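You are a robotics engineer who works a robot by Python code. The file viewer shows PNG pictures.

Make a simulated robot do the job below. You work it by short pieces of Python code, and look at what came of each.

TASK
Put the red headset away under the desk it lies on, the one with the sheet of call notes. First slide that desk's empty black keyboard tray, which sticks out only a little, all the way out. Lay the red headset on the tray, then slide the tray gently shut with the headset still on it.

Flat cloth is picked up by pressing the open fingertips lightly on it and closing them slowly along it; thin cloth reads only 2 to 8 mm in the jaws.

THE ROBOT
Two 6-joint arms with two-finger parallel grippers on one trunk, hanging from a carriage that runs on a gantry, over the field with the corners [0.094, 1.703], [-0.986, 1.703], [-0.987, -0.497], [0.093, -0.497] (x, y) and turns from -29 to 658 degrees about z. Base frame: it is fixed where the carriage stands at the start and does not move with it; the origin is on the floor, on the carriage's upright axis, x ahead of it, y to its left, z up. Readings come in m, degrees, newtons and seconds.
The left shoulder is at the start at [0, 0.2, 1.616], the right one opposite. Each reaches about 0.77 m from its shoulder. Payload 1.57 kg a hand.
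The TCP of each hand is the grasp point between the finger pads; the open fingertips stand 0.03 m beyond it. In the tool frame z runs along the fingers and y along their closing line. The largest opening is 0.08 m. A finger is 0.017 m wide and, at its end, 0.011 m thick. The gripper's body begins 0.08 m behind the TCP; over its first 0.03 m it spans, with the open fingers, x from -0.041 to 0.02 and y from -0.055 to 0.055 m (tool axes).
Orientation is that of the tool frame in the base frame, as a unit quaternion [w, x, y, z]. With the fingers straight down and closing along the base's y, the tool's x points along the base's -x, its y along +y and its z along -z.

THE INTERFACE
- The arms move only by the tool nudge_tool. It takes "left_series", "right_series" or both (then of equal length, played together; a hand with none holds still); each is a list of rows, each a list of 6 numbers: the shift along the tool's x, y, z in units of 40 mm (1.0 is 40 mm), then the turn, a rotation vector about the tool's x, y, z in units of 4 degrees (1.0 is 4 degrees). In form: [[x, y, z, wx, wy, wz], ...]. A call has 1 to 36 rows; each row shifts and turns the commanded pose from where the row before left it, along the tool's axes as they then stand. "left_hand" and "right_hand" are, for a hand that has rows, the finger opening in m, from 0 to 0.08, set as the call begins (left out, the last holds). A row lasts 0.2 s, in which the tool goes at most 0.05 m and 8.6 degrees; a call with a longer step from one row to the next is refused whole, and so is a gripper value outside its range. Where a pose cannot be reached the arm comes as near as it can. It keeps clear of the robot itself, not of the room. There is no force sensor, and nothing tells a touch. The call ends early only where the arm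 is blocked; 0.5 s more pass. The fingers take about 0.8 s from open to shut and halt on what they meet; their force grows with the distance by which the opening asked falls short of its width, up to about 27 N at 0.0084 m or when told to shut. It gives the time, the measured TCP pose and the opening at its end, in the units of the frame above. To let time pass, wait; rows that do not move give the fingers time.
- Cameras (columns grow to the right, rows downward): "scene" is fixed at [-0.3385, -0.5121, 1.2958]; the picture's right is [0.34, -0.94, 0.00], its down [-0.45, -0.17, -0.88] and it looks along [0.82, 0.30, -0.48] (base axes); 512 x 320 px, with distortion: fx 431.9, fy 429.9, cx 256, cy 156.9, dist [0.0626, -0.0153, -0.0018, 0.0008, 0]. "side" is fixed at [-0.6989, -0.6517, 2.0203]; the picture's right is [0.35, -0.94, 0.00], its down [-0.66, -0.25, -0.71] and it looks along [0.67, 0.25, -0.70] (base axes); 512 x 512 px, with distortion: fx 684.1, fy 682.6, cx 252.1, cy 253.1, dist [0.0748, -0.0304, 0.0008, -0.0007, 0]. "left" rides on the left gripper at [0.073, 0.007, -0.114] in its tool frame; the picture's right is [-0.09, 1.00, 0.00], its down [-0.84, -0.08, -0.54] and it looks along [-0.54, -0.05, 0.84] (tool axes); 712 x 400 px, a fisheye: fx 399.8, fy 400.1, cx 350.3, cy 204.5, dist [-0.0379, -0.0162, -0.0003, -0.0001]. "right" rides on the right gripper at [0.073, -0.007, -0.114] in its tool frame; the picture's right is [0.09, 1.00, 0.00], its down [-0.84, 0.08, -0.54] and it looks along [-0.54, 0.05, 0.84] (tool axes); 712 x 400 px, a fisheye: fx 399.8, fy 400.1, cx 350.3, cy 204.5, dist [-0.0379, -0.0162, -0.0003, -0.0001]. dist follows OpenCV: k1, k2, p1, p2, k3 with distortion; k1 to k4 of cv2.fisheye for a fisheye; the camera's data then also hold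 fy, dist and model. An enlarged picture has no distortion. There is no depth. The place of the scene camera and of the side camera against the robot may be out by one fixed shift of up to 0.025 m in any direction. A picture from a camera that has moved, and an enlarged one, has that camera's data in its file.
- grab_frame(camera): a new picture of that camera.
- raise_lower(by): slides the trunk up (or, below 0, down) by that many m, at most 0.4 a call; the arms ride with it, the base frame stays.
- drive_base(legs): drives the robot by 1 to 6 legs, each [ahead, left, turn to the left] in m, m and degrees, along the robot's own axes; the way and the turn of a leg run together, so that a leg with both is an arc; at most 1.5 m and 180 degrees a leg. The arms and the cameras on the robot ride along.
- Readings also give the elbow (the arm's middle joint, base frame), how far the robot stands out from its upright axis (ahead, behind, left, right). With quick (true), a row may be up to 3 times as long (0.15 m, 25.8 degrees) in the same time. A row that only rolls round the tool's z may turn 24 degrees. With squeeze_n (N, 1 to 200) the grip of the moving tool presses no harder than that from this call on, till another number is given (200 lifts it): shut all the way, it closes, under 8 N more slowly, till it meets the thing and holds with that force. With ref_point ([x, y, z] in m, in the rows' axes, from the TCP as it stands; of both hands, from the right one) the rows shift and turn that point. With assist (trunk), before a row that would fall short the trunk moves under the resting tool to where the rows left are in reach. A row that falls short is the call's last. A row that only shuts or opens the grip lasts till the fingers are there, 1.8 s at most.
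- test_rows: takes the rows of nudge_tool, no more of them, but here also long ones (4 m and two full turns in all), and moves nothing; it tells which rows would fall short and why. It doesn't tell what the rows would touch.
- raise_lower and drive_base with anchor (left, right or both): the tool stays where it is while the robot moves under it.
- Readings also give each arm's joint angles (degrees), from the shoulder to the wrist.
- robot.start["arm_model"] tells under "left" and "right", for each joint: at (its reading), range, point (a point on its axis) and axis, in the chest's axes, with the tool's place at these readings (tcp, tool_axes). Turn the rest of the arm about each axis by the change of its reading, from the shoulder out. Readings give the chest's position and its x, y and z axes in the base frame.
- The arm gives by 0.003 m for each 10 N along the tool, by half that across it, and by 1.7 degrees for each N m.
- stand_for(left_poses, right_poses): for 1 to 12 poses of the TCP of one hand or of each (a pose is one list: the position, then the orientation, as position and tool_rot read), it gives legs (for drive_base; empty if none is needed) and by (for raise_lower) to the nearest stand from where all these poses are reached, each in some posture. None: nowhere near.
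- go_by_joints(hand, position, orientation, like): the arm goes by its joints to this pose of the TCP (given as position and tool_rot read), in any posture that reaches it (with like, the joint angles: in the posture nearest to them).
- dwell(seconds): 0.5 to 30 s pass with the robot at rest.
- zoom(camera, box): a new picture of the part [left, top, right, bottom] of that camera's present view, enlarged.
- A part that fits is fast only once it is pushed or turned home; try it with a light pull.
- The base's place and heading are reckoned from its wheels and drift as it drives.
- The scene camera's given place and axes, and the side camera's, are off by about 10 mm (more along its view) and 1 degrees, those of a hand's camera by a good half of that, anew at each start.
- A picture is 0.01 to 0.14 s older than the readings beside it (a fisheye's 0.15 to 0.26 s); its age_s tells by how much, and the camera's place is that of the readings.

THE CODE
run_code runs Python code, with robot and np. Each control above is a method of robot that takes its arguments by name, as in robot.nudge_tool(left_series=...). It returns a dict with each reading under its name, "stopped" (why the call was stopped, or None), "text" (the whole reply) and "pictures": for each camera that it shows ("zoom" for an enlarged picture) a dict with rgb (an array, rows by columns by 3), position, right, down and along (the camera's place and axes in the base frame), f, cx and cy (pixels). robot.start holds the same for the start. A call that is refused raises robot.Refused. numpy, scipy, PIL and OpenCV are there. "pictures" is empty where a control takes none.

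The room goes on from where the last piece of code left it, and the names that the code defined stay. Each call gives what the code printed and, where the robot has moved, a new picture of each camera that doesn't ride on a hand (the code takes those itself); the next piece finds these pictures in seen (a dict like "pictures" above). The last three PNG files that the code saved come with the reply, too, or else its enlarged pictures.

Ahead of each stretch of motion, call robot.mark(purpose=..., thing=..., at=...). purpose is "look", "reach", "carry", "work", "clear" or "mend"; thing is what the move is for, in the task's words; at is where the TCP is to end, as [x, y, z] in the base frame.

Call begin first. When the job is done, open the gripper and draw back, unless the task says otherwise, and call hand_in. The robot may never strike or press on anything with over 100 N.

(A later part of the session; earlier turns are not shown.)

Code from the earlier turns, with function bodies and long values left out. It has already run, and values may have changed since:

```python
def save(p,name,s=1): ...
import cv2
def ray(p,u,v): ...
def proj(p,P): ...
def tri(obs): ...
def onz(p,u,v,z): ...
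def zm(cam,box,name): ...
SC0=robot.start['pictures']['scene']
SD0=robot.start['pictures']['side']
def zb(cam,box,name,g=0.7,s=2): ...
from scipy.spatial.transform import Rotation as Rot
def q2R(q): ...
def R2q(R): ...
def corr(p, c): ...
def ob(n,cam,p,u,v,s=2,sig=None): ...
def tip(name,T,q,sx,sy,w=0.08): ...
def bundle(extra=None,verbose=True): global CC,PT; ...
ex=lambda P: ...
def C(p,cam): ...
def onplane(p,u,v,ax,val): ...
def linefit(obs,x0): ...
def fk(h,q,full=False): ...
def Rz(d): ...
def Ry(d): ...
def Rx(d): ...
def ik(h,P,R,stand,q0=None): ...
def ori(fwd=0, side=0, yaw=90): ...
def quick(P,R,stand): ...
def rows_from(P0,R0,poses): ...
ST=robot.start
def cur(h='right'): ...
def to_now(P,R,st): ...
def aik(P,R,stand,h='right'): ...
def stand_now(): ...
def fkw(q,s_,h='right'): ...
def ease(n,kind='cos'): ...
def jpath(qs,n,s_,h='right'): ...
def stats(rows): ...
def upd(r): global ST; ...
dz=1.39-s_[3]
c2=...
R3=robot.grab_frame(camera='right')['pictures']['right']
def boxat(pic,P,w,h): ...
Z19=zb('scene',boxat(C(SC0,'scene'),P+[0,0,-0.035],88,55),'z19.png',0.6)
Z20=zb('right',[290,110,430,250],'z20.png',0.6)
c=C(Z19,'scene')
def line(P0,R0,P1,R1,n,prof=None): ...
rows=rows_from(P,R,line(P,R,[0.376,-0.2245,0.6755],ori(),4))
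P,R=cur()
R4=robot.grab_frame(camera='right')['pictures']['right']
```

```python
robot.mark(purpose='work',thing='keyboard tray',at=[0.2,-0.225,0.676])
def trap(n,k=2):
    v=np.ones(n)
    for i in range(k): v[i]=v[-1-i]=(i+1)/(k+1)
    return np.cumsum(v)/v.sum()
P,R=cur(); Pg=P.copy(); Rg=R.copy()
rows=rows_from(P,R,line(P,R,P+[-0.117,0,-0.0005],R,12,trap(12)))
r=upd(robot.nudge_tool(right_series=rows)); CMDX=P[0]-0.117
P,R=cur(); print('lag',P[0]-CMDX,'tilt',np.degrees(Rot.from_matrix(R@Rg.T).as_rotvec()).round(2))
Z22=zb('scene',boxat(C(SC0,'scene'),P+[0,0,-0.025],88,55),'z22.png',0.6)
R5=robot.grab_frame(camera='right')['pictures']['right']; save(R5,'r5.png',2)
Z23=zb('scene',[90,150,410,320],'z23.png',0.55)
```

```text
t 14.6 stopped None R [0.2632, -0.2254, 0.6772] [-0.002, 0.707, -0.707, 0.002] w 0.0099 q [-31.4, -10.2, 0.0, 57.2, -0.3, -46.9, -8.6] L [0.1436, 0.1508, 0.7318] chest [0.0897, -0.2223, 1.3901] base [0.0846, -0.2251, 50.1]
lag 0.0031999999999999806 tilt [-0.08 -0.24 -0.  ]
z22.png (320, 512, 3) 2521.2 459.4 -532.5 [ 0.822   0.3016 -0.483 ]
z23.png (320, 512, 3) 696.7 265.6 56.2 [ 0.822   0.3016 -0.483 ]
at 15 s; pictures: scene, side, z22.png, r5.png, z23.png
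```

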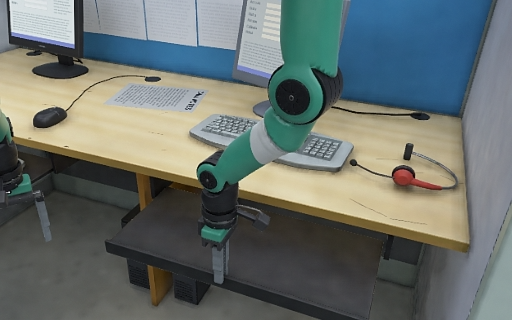

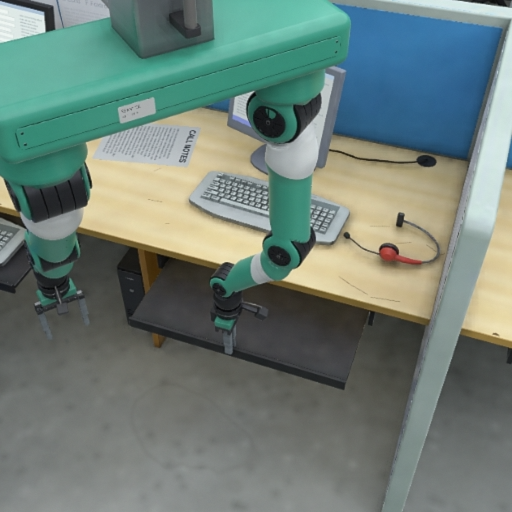

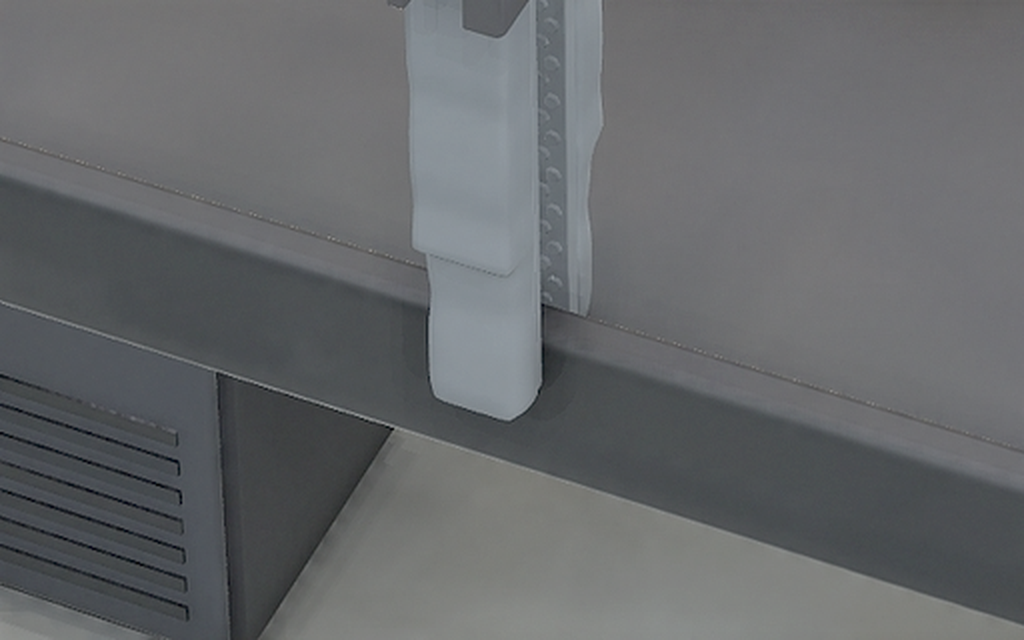

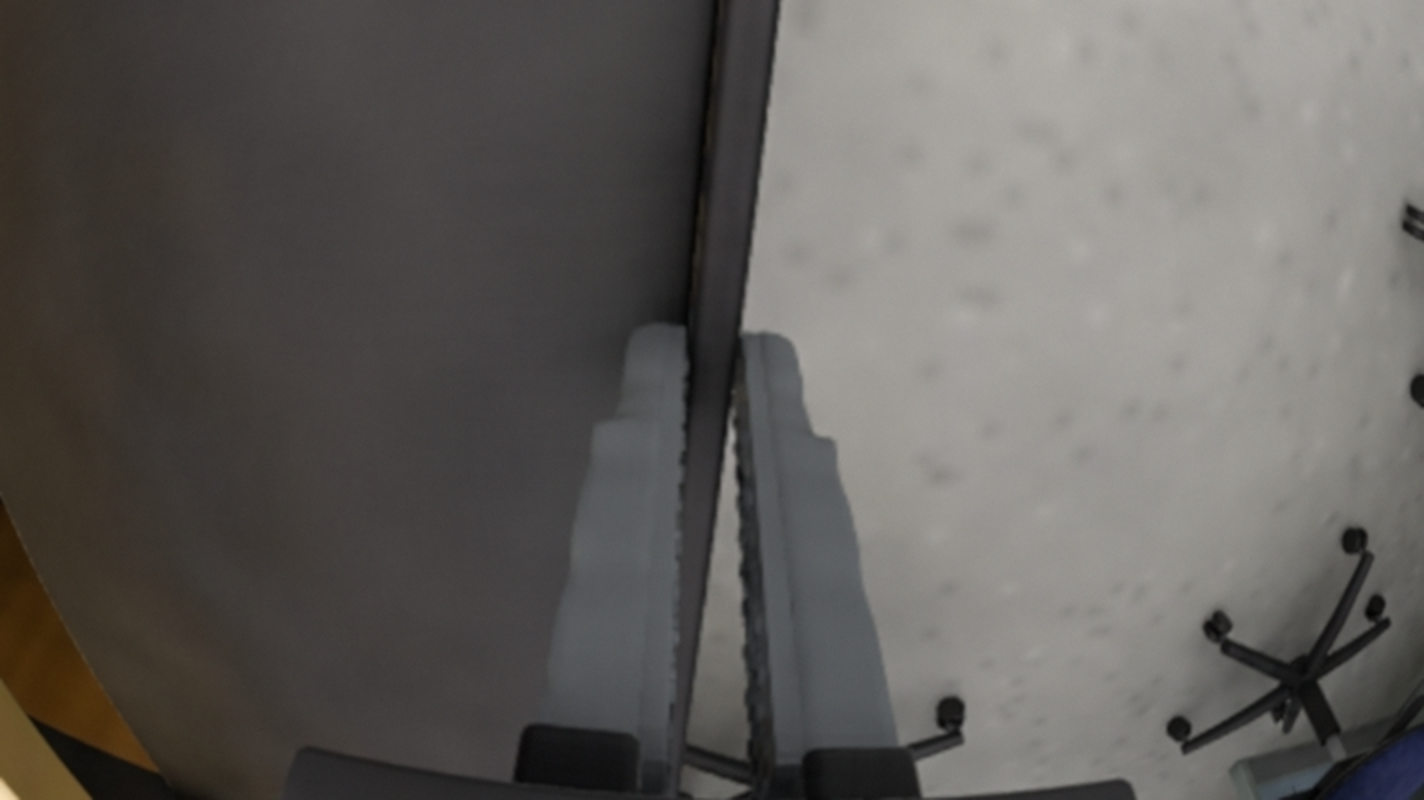

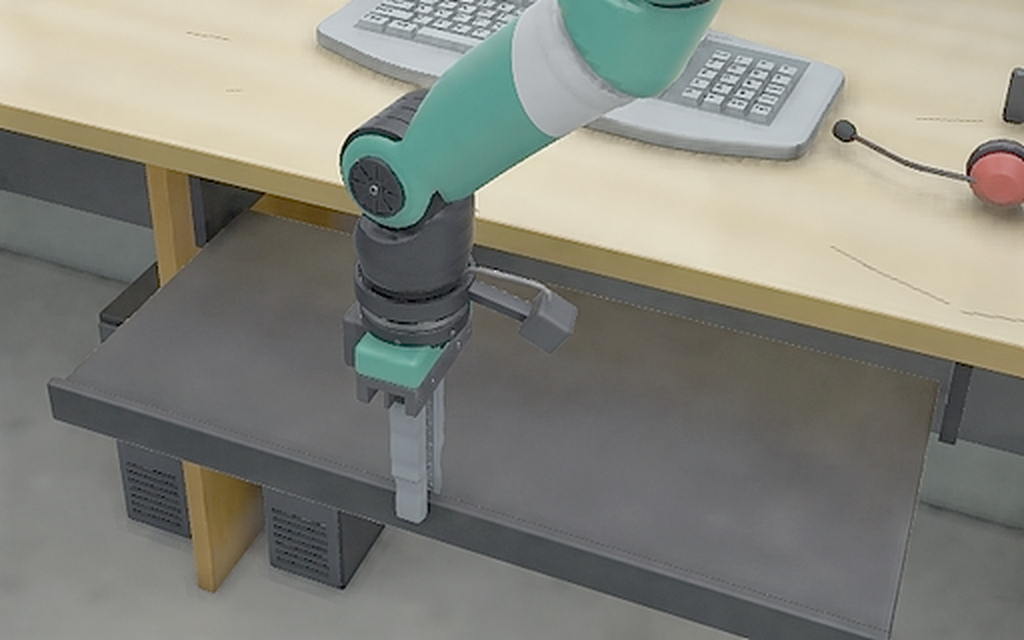

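```python
c=C(Z23,'scene')
print('rear',onz(c,252/2,209/2,0.642),onz(c,938/2,382/2,0.642),onz(c,700/2,320/2,0.642),'lip corner',onz(c,49/2,384/2,0.653))
def lipx(name='zl.png'):
    c0=C(SD0,'side'); P,_=cur()
    return zb('side',boxat(c0,[P[0],-0.518,0.64],60,60),name,0.6,1)
Z24=lipx('z24.png')
print(proj(C(Z24,'side'),[[0.3783-0.114,-0.5183,0.6528],[0.3784-0.114,-0.5183,0.6206]]))
```

```text
rear [0.5228 0.052  0.642 ] [ 0.5208 -0.5182  0.642 ] [ 0.5238 -0.3396  0.642 ] lip corner [0.2616 0.0557 0.653 ]
z24.png (512, 512, 3) 5857.0 -528.0 -870.7 [ 0.6675  0.2505 -0.7012]
[[266.75244307 228.25635227]
 [256.59557275 294.15838866]]
at 15 s; pictures: z24.png
```

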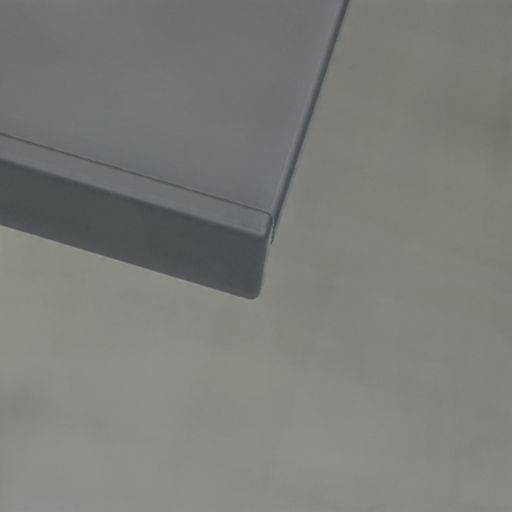

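```python
def gray(p): return cv2.GaussianBlur(cv2.cvtColor(p['rgb'],cv2.COLOR_RGB2GRAY).astype(np.float32),(0,0),1.2)
TEMP=gray(Z24)[195:315,200:300]; TREF=(266.75-200,228.26-195)
def trayx(xg,name='zl.png'):
    c0=C(SD0,'side'); p=robot.zoom(camera='side',box=boxat(c0,[xg,-0.518,0.64],60,60))['pictures']['zoom']; save(p,name)
    m=cv2.matchTemplate(gray(p),TEMP,cv2.TM_CCOEFF_NORMED); _,sc,_,loc=cv2.minMaxLoc(m)
    return onz(C(p,'side'),loc[0]+TREF[0],loc[1]+TREF[1],0.6528),round(sc,2)
tx,_=trayx(0.263); print(tx)
for i in range(5):
    P,R=cur()
    d=R.T@np.array([-0.012,0,0])/0.04
    r=upd(robot.nudge_tool(right_series=[list(d*k)+[0,0,0] for k in (0.33,0.34,0.33)])); CMDX-=0.012
    P2,R2_=cur(); t2,sc=trayx(P2[0])
    print(i,'hand moved',round(P[0]-P2[0],4),'tray moved',round(tx[0]-t2[0],4),t2,sc,'lag',round(P2[0]-CMDX,4),'tilt',np.degrees(Rot.from_matrix(R2_@Rg.T).as_rotvec()).round(2))
    mv=tx[0]-t2[0]; tx=t2
    if mv<0.009 or r['stopped'] or r['right_grip_width']>0.012: break
```

```text
[ 0.2643 -0.5183  0.6528]
t 15.6 stopped None R [0.2496, -0.2248, 0.6782] [-0.002, 0.707, -0.707, 0.002] w 0.0099 q [-36.9, -10.5, 0.0, 57.4, -0.3, -46.9, -3.0] L [0.1434, 0.1507, 0.7318] chest [0.0896, -0.2223, 1.3901] base [0.0845, -0.2251, 50.1]
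0 hand moved 0.0136 tray moved 0.0123 [ 0.252  -0.5182  0.6528] 0.99 lag 0.0016 tilt [-0.08 -0.24 -0.  ]
t 16.5 stopped None R [0.2372, -0.2249, 0.6781] [-0.002, 0.707, -0.707, 0.002] w 0.0099 q [-42.4, -10.5, 0.0, 57.4, -0.3, -46.9, 2.4] L [0.1435, 0.1508, 0.7318] chest [0.0896, -0.2223, 1.3901] base [0.0845, -0.2251, 50.1]
1 hand moved 0.0124 tray moved 0.0125 [ 0.2395 -0.5184  0.6528] 0.99 lag 0.0012 tilt [-0.08 -0.24 -0.  ]
t 17.5 stopped None R [0.2259, -0.2247, 0.677] [-0.002, 0.707, -0.707, 0.002] w 0.0099 q [-47.8, -10.4, 0.0, 57.4, -0.3, -47.0, 7.8] L [0.1435, 0.1512, 0.7319] chest [0.0896, -0.2221, 1.39] base [0.0846, -0.2251, 50.1]
2 hand moved 0.0113 tray moved 0.0118 [ 0.2277 -0.5183  0.6528] 0.99 lag 0.0019 tilt [-0.08 -0.24 -0.  ]
t 18.5 stopped None R [0.2185, -0.2247, 0.6766] [-0.003, 0.707, -0.707, 0.003] w 0.0099 q [-52.8, -10.0, 0.0, 56.9, -0.5, -47.0, 13.0] L [0.1466, 0.1522, 0.7333] chest [0.0906, -0.2222, 1.3908] base [0.0847, -0.225, 50.1]
3 hand moved 0.0074 tray moved 0.0082 [ 0.2195 -0.5184  0.6528] 0.99 lag 0.0065 tilt [-0.08 -0.41 -0.  ]
at 18 s; pictures: scene, side, zl.png
```

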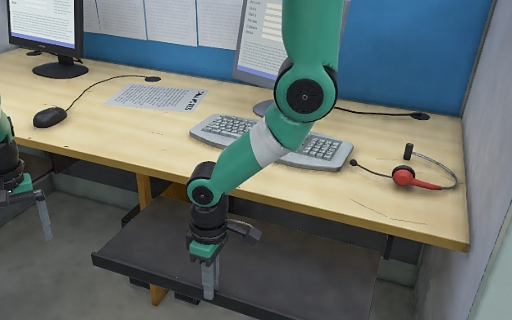

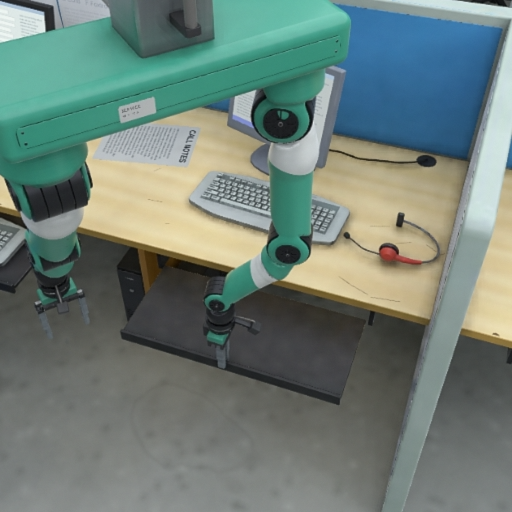

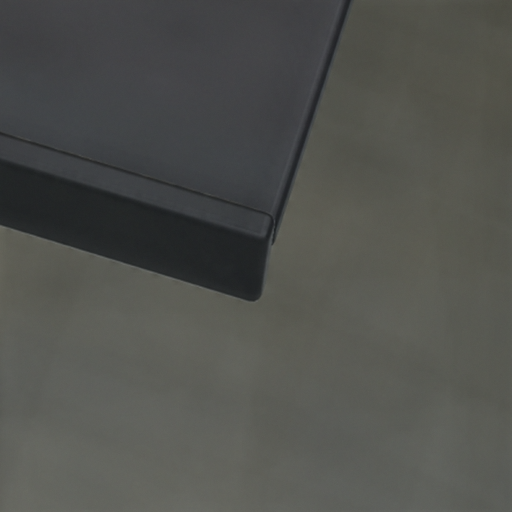

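```python
P,R=cur(); d=R.T@np.array([-0.004,0,0])/0.04
r=upd(robot.nudge_tool(right_series=[list(d*k)+[0,0,0] for k in (0.5,0.5)])); CMDX-=0.004
P2,R2_=cur(); t2,sc=trayx(P2[0])
print('hand moved',round(P[0]-P2[0],4),'tray moved',round(tx[0]-t2[0],4),t2,sc,'lag',round(P2[0]-CMDX,4)); tx=t2
```

```text
t 19.1 stopped None R [0.2183, -0.2247, 0.6765] [-0.005, 0.707, -0.707, 0.005] w 0.01 q [-54.4, -9.9, 0.0, 56.7, -1.0, -47.0, 14.8] L [0.1486, 0.1514, 0.7321] chest [0.0915, -0.2223, 1.3914] base [0.0847, -0.2251, 50.1]
hand moved 0.0002 tray moved 0.0 [ 0.2195 -0.5184  0.6528] 0.99 lag 0.0103
at 19 s; pictures: scene, side, zl.png
```

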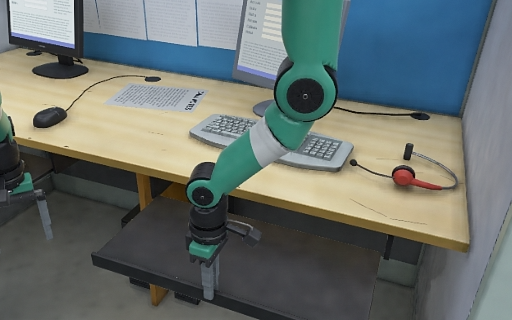

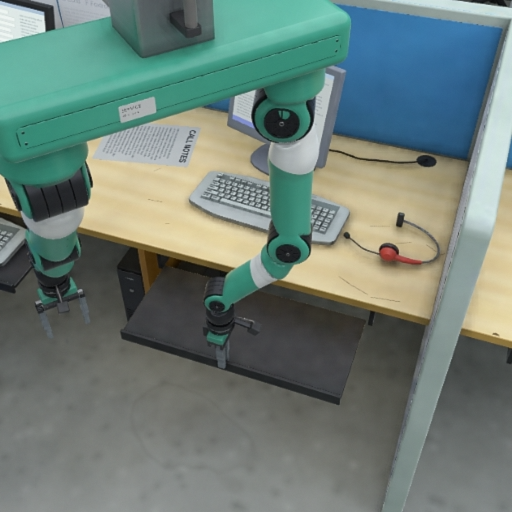

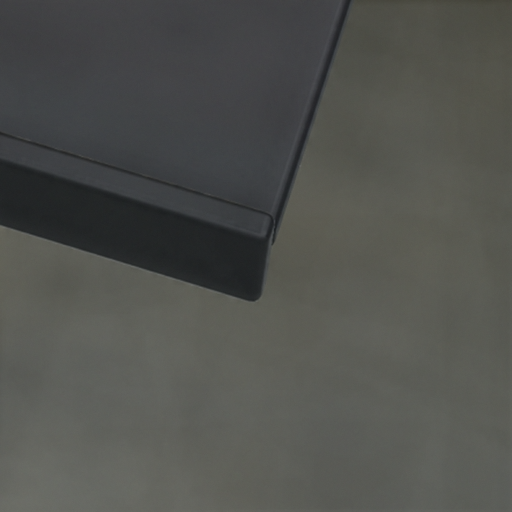

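```python
s0=(0.0882,-0.223,50.0)
for H in (1.39,1.395,1.40,1.405):
    for f in (10,12,14): print(H,f,*aik([0.590,-0.533,0.792],ori(f,0),s0+(H,)),end=' | ')
    print()
H2=1.46
for P_,R_ in [([0.21,-0.225,0.747],ori()),([0.27,-0.22,0.80],ori(5,-12)),([0.40,-0.26,0.85],ori(18,-12)),([0.52,-0.42,0.87],ori(24,3)),([0.59,-0.533,0.852],ori(12,0))]:
    print(P_,*aik(P_,R_,s0+(H2,)))
```

```text
1.39 10 [ 80.  23.  47.   6. -62.] 0.52 | 1.39 12 [ 81.  21.  50.   7. -61.] 0.517 | 1.39 14 [ 82.  20.  52.   8. -60.] 0.514 | 
1.395 10 [ 80.  24.  44.   6. -60.] 0.524 | 1.395 12 [ 81.  22.  47.   7. -59.] 0.52 | 1.395 14 [ 82.  20.  49.   9. -58.] 0.517 | 
1.4 10 [ 80.  25.  41.   6. -58.] 0.528 | 1.4 12 [ 81.  23.  44.   7. -57.] 0.524 | 1.4 14 [ 82.  21.  47.   9. -56.] 0.521 | 
1.405 10 [ 80.  26.  38.   6. -55.] 0.531 | 1.405 12 [ 81.  24.  41.   8. -55.] 0.528 | 1.405 14 [ 82.  22.  44.   9. -54.] 0.525 | 
[0.21, -0.225, 0.747] [-54. -10.  57.   0. -47.] 0.505
[0.27, -0.22, 0.8] [-33. -25.  83.  -5. -46.] 0.449
[0.4, -0.26, 0.85] [ 24. -27.  96.   4. -48.] 0.413
[0.52, -0.42, 0.87] [ 67. -11.  90.   5. -54.] 0.432
[0.59, -0.533, 0.852] [ 81.  23.  44.   7. -57.] 0.524
at 19 s; pictures: none, as the robot has not moved
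```

```python
robot.mark(purpose='clear',thing='keyboard tray',at=[0.212,-0.225,0.758])
r=upd(robot.nudge_tool(right_series=[[0]*6],right_hand=0.04))
r=upd(robot.raise_lower(by=round(1.472-ST['chest position'][2],4)))
print(trayx(0.2195))
s_=stand_now()
vias=[([0.31,-0.215,0.825],ori(8,-12)),([0.47,-0.33,0.87],ori(22,-3)),([0.59,-0.533,0.852],ori(12,0))]
qs=[np.array(ST['right_joint angles'])]
for P_,R_ in vias:
    q,e=ik('right',P_,R_,s_,qs[-1]); qs.append(q); print(q.round(0),round(e,2))
poses=jpath(qs,22,s_); poses[-1]=(np.array(vias[-1][0]),vias[-1][1])
for P_,R_ in poses: print(P_.round(3),R_[:,2].round(2),R_[:,0].round(2))
rows=rows_from(*cur(),poses); print(stats(rows)); print(robot.test_rows(right_series=rows)['text'])
```

```text
t 19.9 stopped None R [0.2087, -0.227, 0.6768] [0.0, 0.707, -0.707, -0.001] w 0.0399 q [-54.5, -10.0, 0.0, 57.0, 0.0, -46.9, 14.3] L [0.1427, 0.151, 0.7331] chest [0.0892, -0.2226, 1.3889] base [0.0844, -0.2251, 50.1]
t 21.6 stopped None R [0.2084, -0.2247, 0.7589] [0.0, 0.707, -0.707, -0.001] w 0.0399 q [-54.5, -10.1, 0.0, 57.4, 0.1, -47.1, 14.2] L [0.1438, 0.1504, 0.8145] chest [0.0882, -0.2219, 1.4735] base [0.0845, -0.2251, 50.1]
(array([ 0.2196, -0.5184,  0.6528]), 0.99)
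[-17. -24.   0.  86.  -3. -48. -22.] 0.0
[ 46. -20.   0.  93.   2. -51. -88.] 0.0
[  81.   27.    0.   34.    8.  -50. -126.] 0.0
[ 0.21  -0.223  0.762] [-0.    0.01 -1.  ] [ 0.   -1.   -0.01]
[ 0.217 -0.221  0.765] [-0.    0.03 -1.  ] [ 0.   -1.   -0.03]
[ 0.227 -0.218  0.772] [ 0.    0.06 -1.  ] [ 0.01 -1.   -0.06]
[ 0.242 -0.215  0.783] [ 0.02  0.1  -0.99] [ 0.01 -0.99 -0.1 ]
[ 0.261 -0.214  0.797] [ 0.05  0.15 -0.99] [ 0.02 -0.99 -0.15]
[ 0.283 -0.214  0.812] [ 0.09  0.19 -0.98] [ 0.02 -0.98 -0.19]
[ 0.309 -0.215  0.825] [ 0.13  0.21 -0.97] [ 0.03 -0.98 -0.21]
[ 0.338 -0.219  0.833] [ 0.18  0.21 -0.96] [ 0.03 -0.98 -0.2 ]
[ 0.369 -0.23   0.842] [ 0.23  0.19 -0.95] [ 0.03 -0.98 -0.19]
[ 0.4  -0.25  0.85] [ 0.27  0.16 -0.95] [ 0.03 -0.99 -0.16]
[ 0.428 -0.275  0.857] [ 0.31  0.13 -0.94] [ 0.03 -0.99 -0.12]
[ 0.452 -0.304  0.864] [ 0.35  0.09 -0.93] [ 0.02 -1.   -0.08]
[ 0.472 -0.333  0.87 ] [ 0.38  0.05 -0.93] [ 0.02 -1.   -0.04]
[ 0.492 -0.362  0.868] [ 0.39  0.01 -0.92] [ 0.01 -1.   -0.01]
[ 0.515 -0.393  0.858] [ 0.37 -0.02 -0.93] [ 0.01 -1.    0.02]
[ 0.537 -0.426  0.848] [ 0.34 -0.03 -0.94] [ 0.   -1.    0.03]
[ 0.556 -0.457  0.841] [ 0.3  -0.03 -0.95] [ 0.   -1.    0.04]
[ 0.571 -0.484  0.84 ] [ 0.27 -0.03 -0.96] [ 0.   -1.    0.03]
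[ 0.58  -0.506  0.843] [ 0.24 -0.02 -0.97] [ 0.   -1.    0.02]
[ 0.586 -0.521  0.847] [ 0.22 -0.01 -0.97] [ 0.   -1.    0.01]
[ 0.589 -0.53   0.851] [ 0.21 -0.   -0.98] [ 0. -1.  0.]
[ 0.59  -0.533  0.852] [ 0.21  0.   -0.98] [-0. -1. -0.]
n=22 max step 0.041 m 3.2 deg
every row is in reach
at 22 s; pictures: scene, side, zl.png
```

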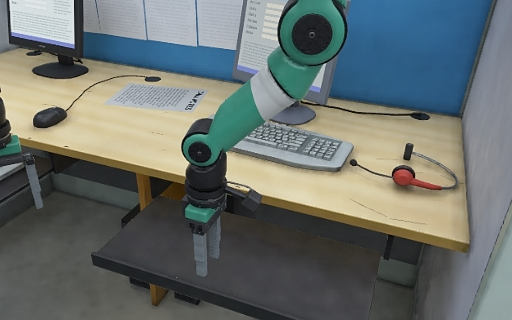

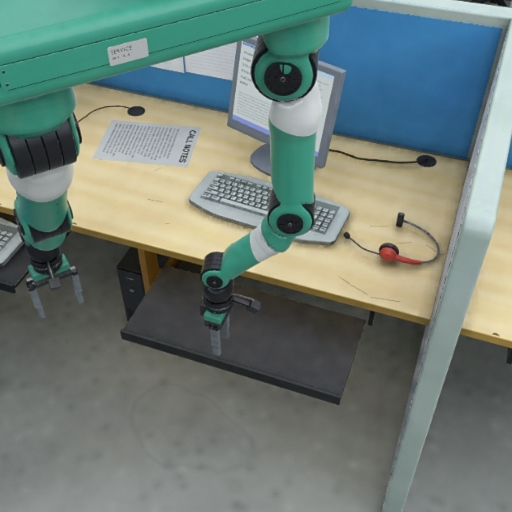

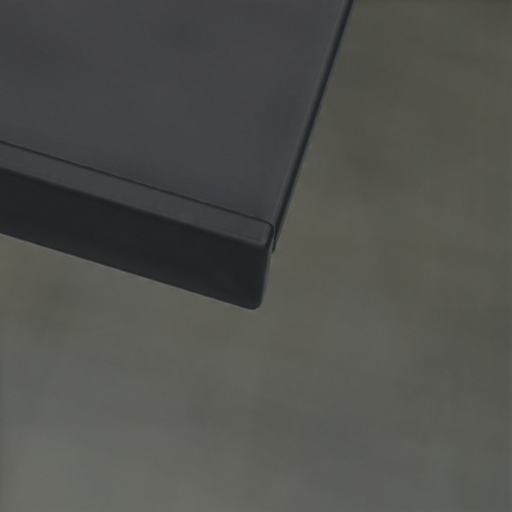

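```python
robot.mark(purpose='reach',thing='red headset',at=[0.59,-0.533,0.792])
r=upd(robot.nudge_tool(right_series=rows,right_hand=0.07))
R6=robot.grab_frame(camera='right')['pictures']['right']; save(R6,'r6.png',2)
Z25=zb('right',[250,60,460,270],'z25.png',0.9)
Z26=zb('scene',[340,115,480,205],'z26.png',0.9)
c=C(Z25,'right')
print(proj(c,np.array([[0.5808,-0.532,0.7773],[0.6087,-0.532,0.7747],[0.6087,-0.532,0.802],[0.5895,-0.5147,0.7737],[0.6117,-0.6174,0.7596]])-[0.005,0.001,0])*2)
```

```text
t 26.4 stopped None R [0.5884, -0.5335, 0.8531] [0.073, -0.702, 0.705, -0.073] w 0.07 q [80.9, 25.5, 0.0, 36.4, 7.7, -52.0, -125.1] L [0.1436, 0.1504, 0.8146] chest [0.0881, -0.2219, 1.4736] base [0.0845, -0.2251, 50.1]
z25.png (712, 712, 3) 1251.9 338.8 494.6 [ 0.1254  0.5387 -0.8331]
z26.png (320, 512, 3) 1532.9 -283.7 148.7 [ 0.822   0.3016 -0.483 ]
[[1045.03982116  612.05850795]
 [ 713.06639572  544.49937175]
 [ 640.02964863  678.44565148]
 [ 914.60852747  764.86991324]
 [ 829.63685408 -686.08680159]]
at 26 s; pictures: scene, side, r6.png, z25.png, z26.png
```

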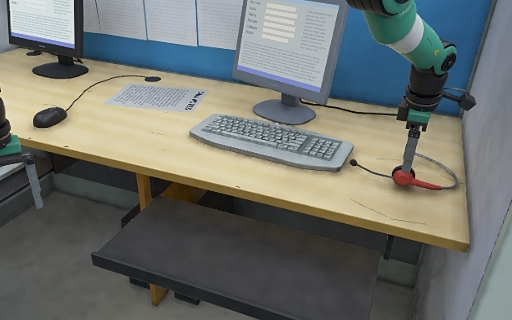

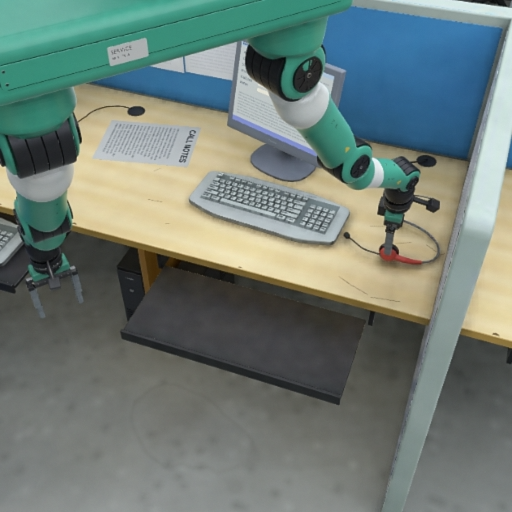

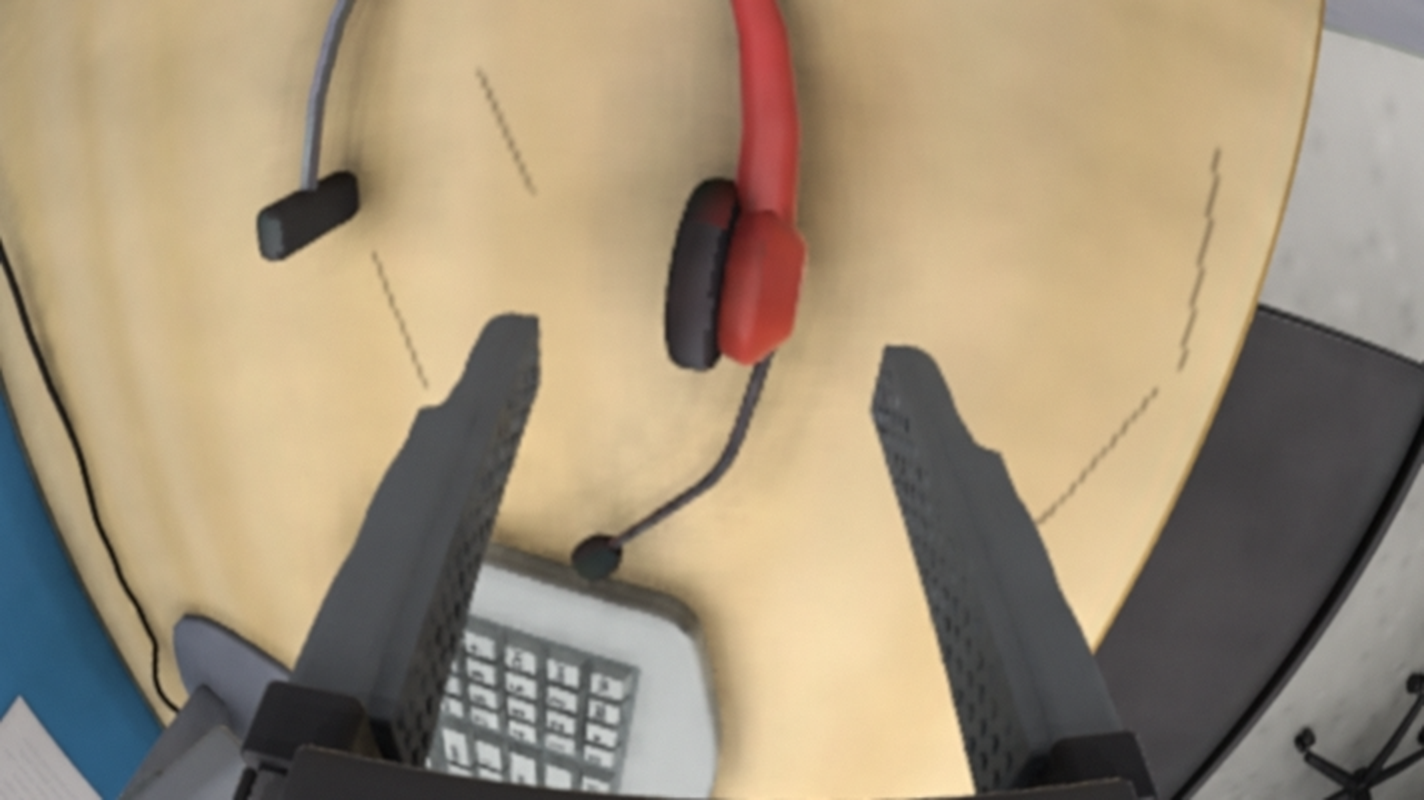

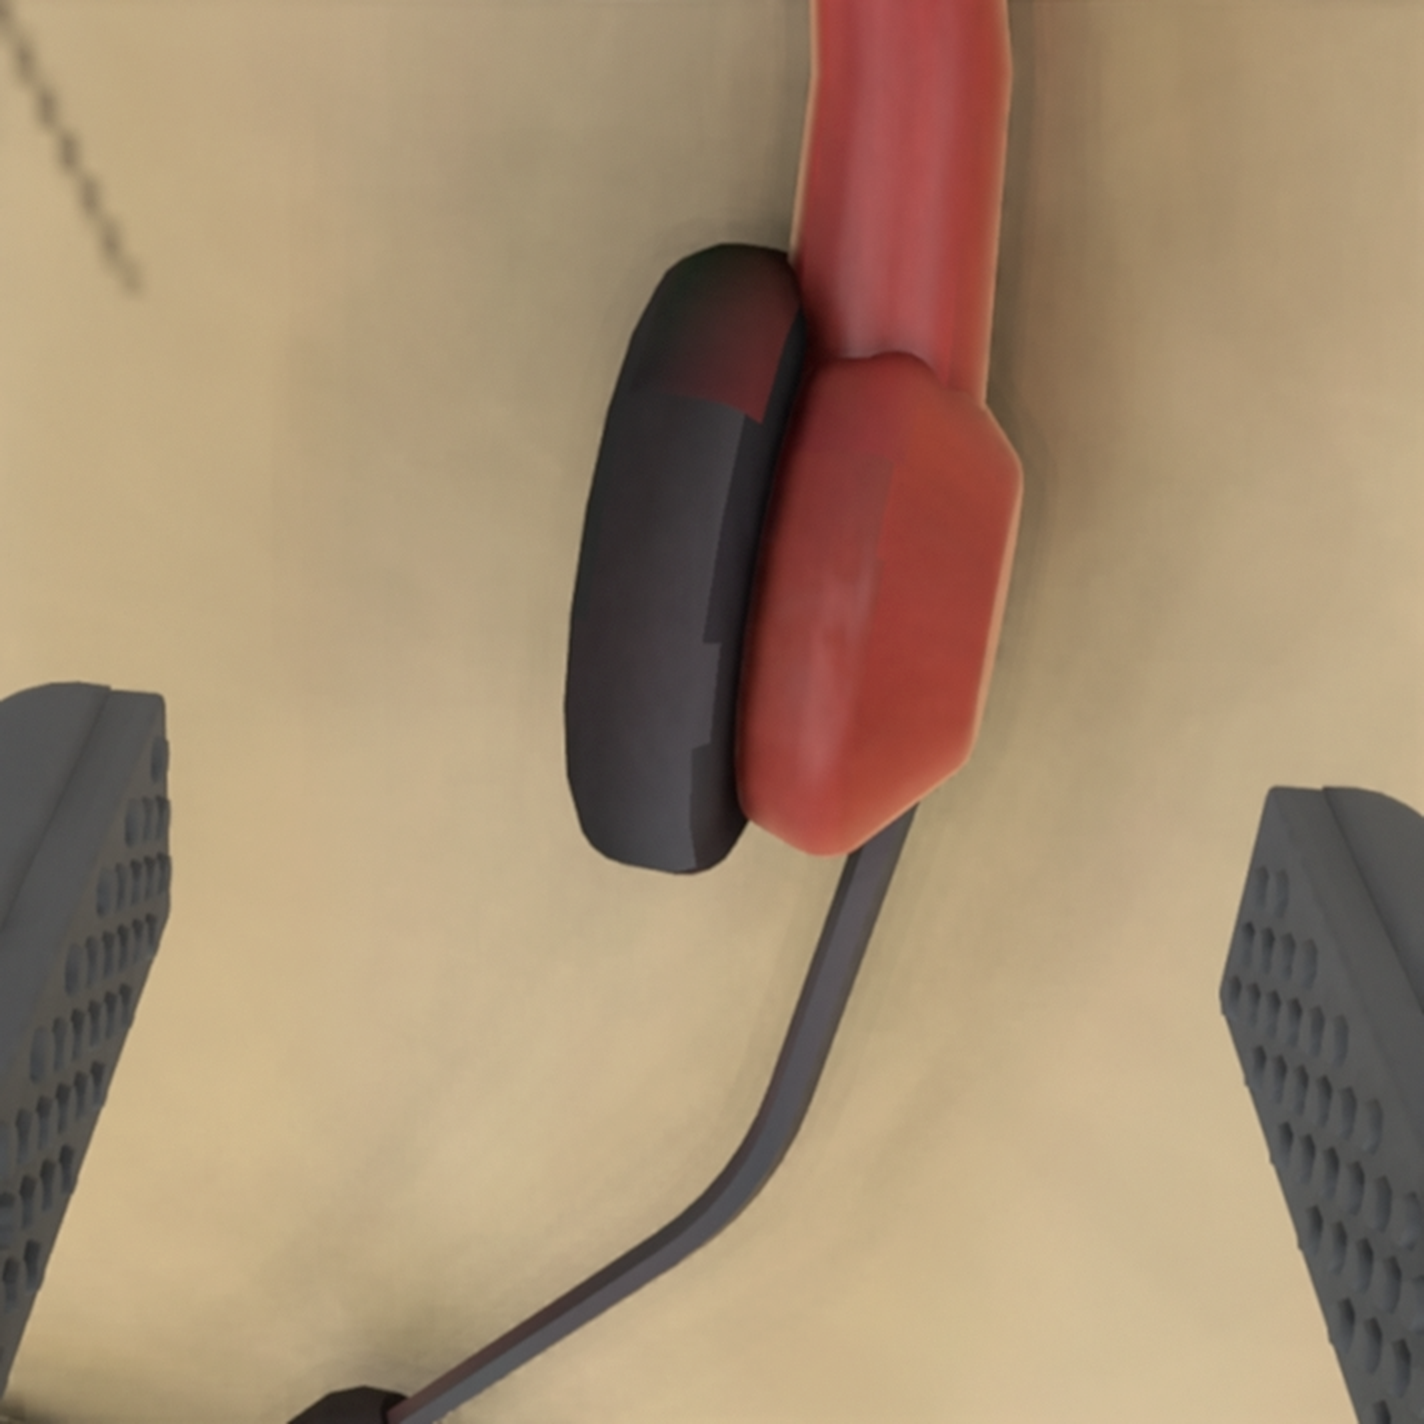

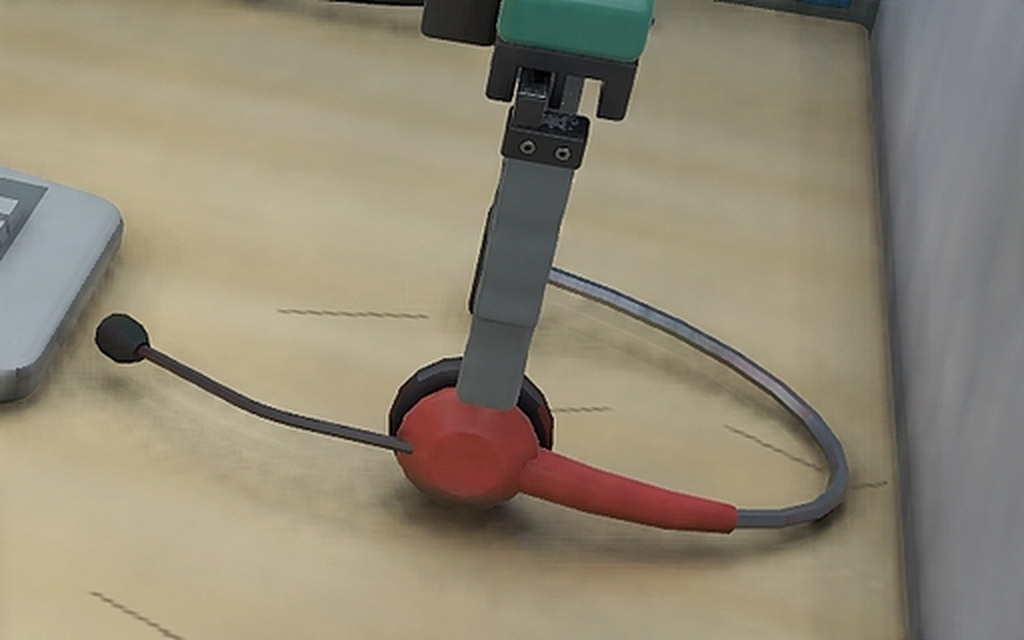

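```python
r=upd(robot.raise_lower(by=-0.0605))
P,R=cur()
Z27=zb('right',[250,100,460,310],'z27.png',0.9,1.2)
if r['stopped'] is None and abs(P[2]-0.7925)<0.004:
    r=upd(robot.nudge_tool(right_series=[[0]*6],right_hand=0.0,squeeze_n=20))
    R7=robot.grab_frame(camera='right')['pictures']['right']; save(R7,'r7.png',2)
    Z28=zb('scene',[340,115,480,205],'z28.png',0.9)
```

```text
t 27.8 stopped None R [0.5902, -0.5327, 0.7921] [0.073, -0.702, 0.705, -0.074] w 0.07 q [80.9, 25.8, 0.0, 35.9, 7.7, -51.7, -125.2] L [0.1433, 0.1512, 0.7543] chest [0.0892, -0.2231, 1.4131] base [0.0846, -0.2251, 50.1]
z27.png (712, 712, 3) 1283.2 339.0 354.2 [ 0.1254  0.5385 -0.8332]
t 30.3 stopped None R [0.5901, -0.5329, 0.7925] [0.076, -0.702, 0.704, -0.075] w 0.0266 q [81.1, 25.4, 0.0, 36.6, 8.1, -51.9, -125.5] L [0.1437, 0.1516, 0.7545] chest [0.0892, -0.223, 1.413] base [0.0846, -0.2251, 50.1]
z28.png (320, 512, 3) 1532.9 -283.7 148.7 [ 0.822   0.3016 -0.483 ]
at 30 s; pictures: scene, side, z27.png, r7.png, z28.png
```

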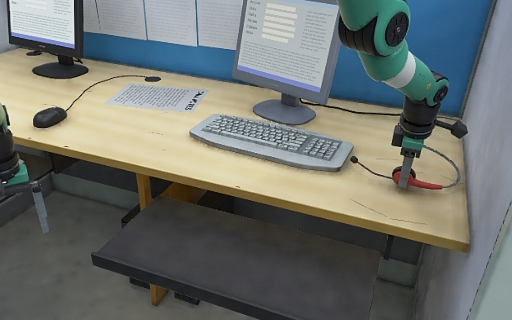

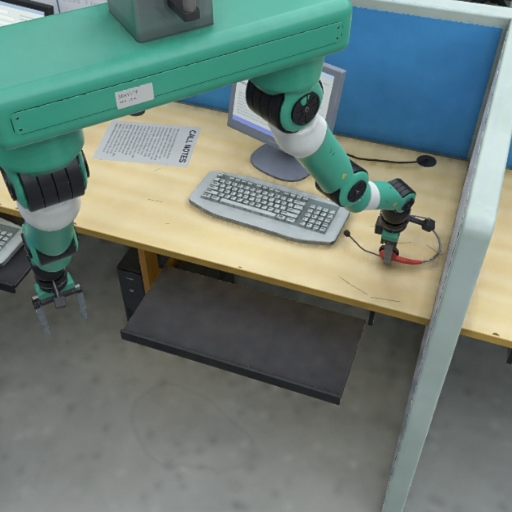

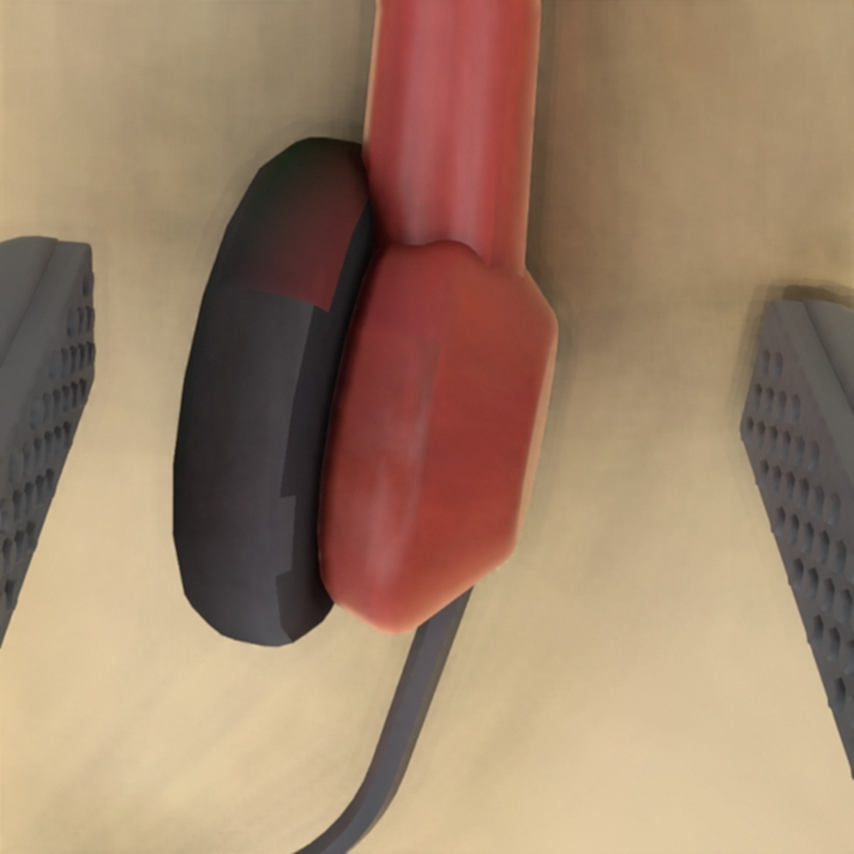

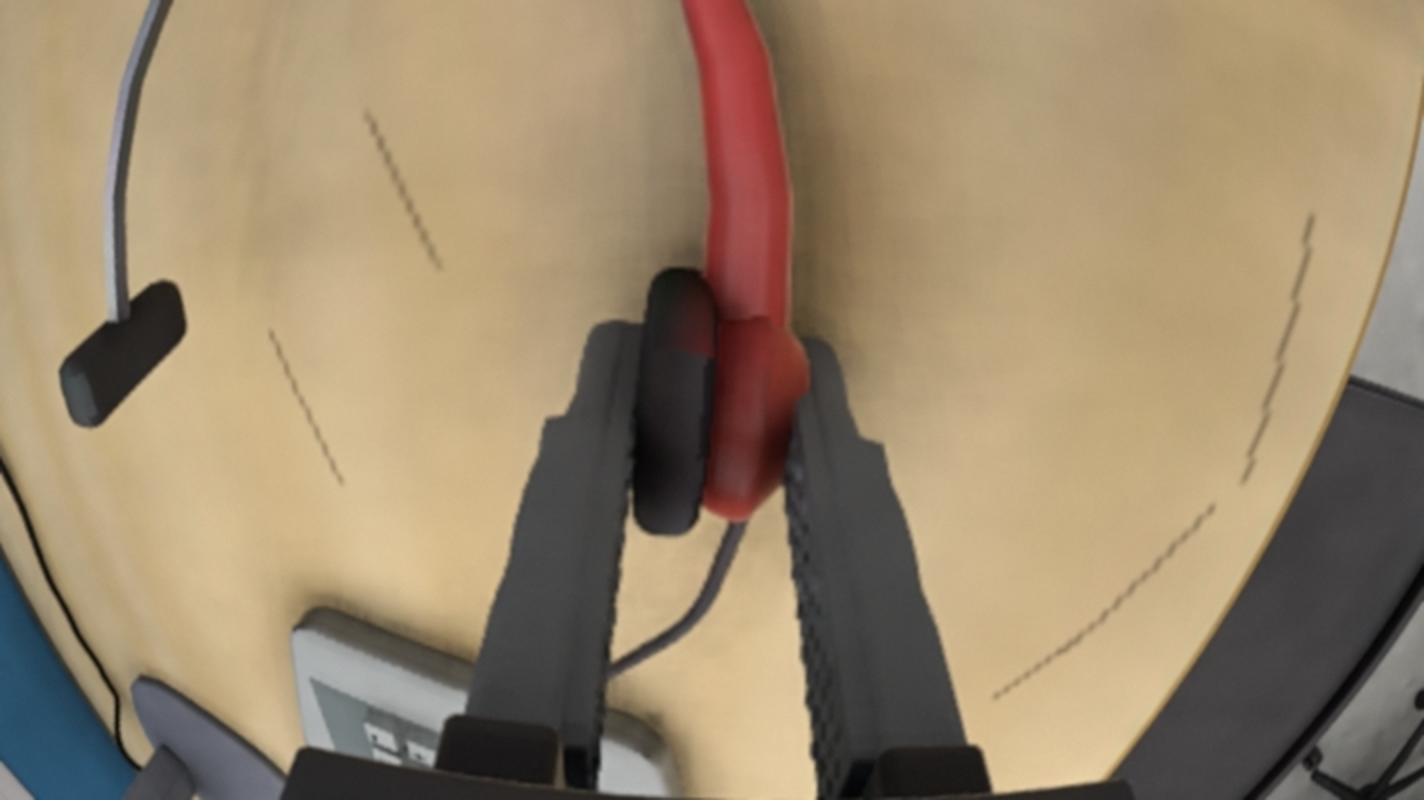

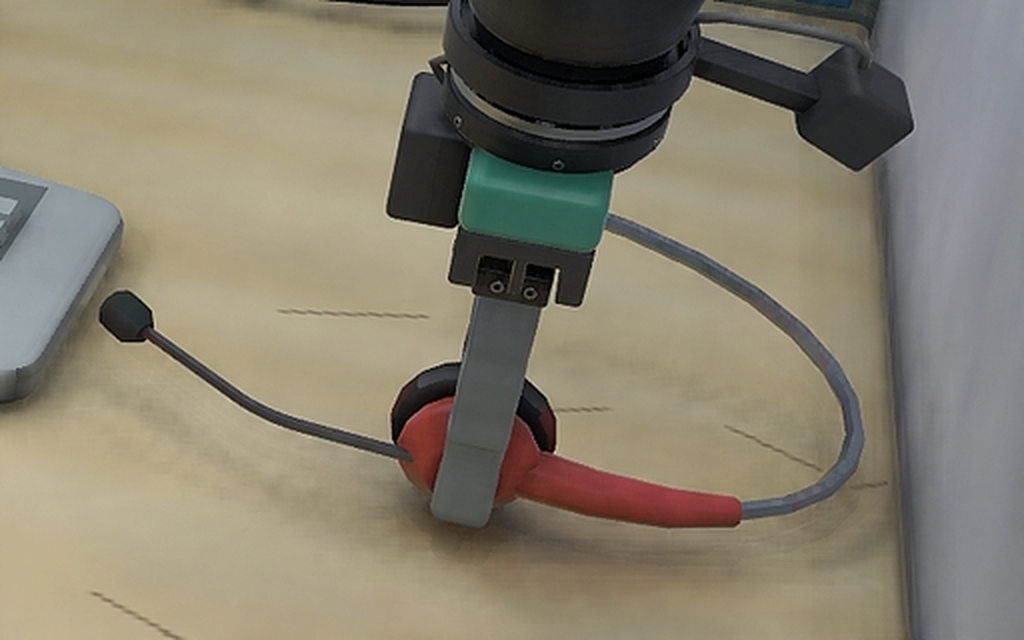

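```python
robot.mark(purpose='carry',thing='red headset',at=[0.268,-0.2,0.687])
r=upd(robot.raise_lower(by=0.06))
R8=robot.grab_frame(camera='right')['pictures']['right']; save(R8,'r8.png',2)
Z29=zb('scene',[340,85,490,195],'z29.png',0.9)
Z30=zb('side',[335,160,465,290],'z30.png',0.9)
```

```text
t 31.7 stopped None R [0.5899, -0.5337, 0.8528] [0.076, -0.702, 0.704, -0.075] w 0.0266 q [80.9, 25.4, 0.0, 36.4, 8.1, -51.6, -125.4] L [0.1426, 0.151, 0.815] chest [0.0883, -0.2232, 1.4732] base [0.0845, -0.2251, 50.1]
z29.png (320, 512, 3) 1256.2 -199.9 208.9 [ 0.822   0.3016 -0.483 ]
z30.png (512, 512, 3) 2693.4 -323.6 366.6 [ 0.6675  0.2505 -0.7012]
at 32 s; pictures: scene, side, r8.png, z29.png, z30.png
```

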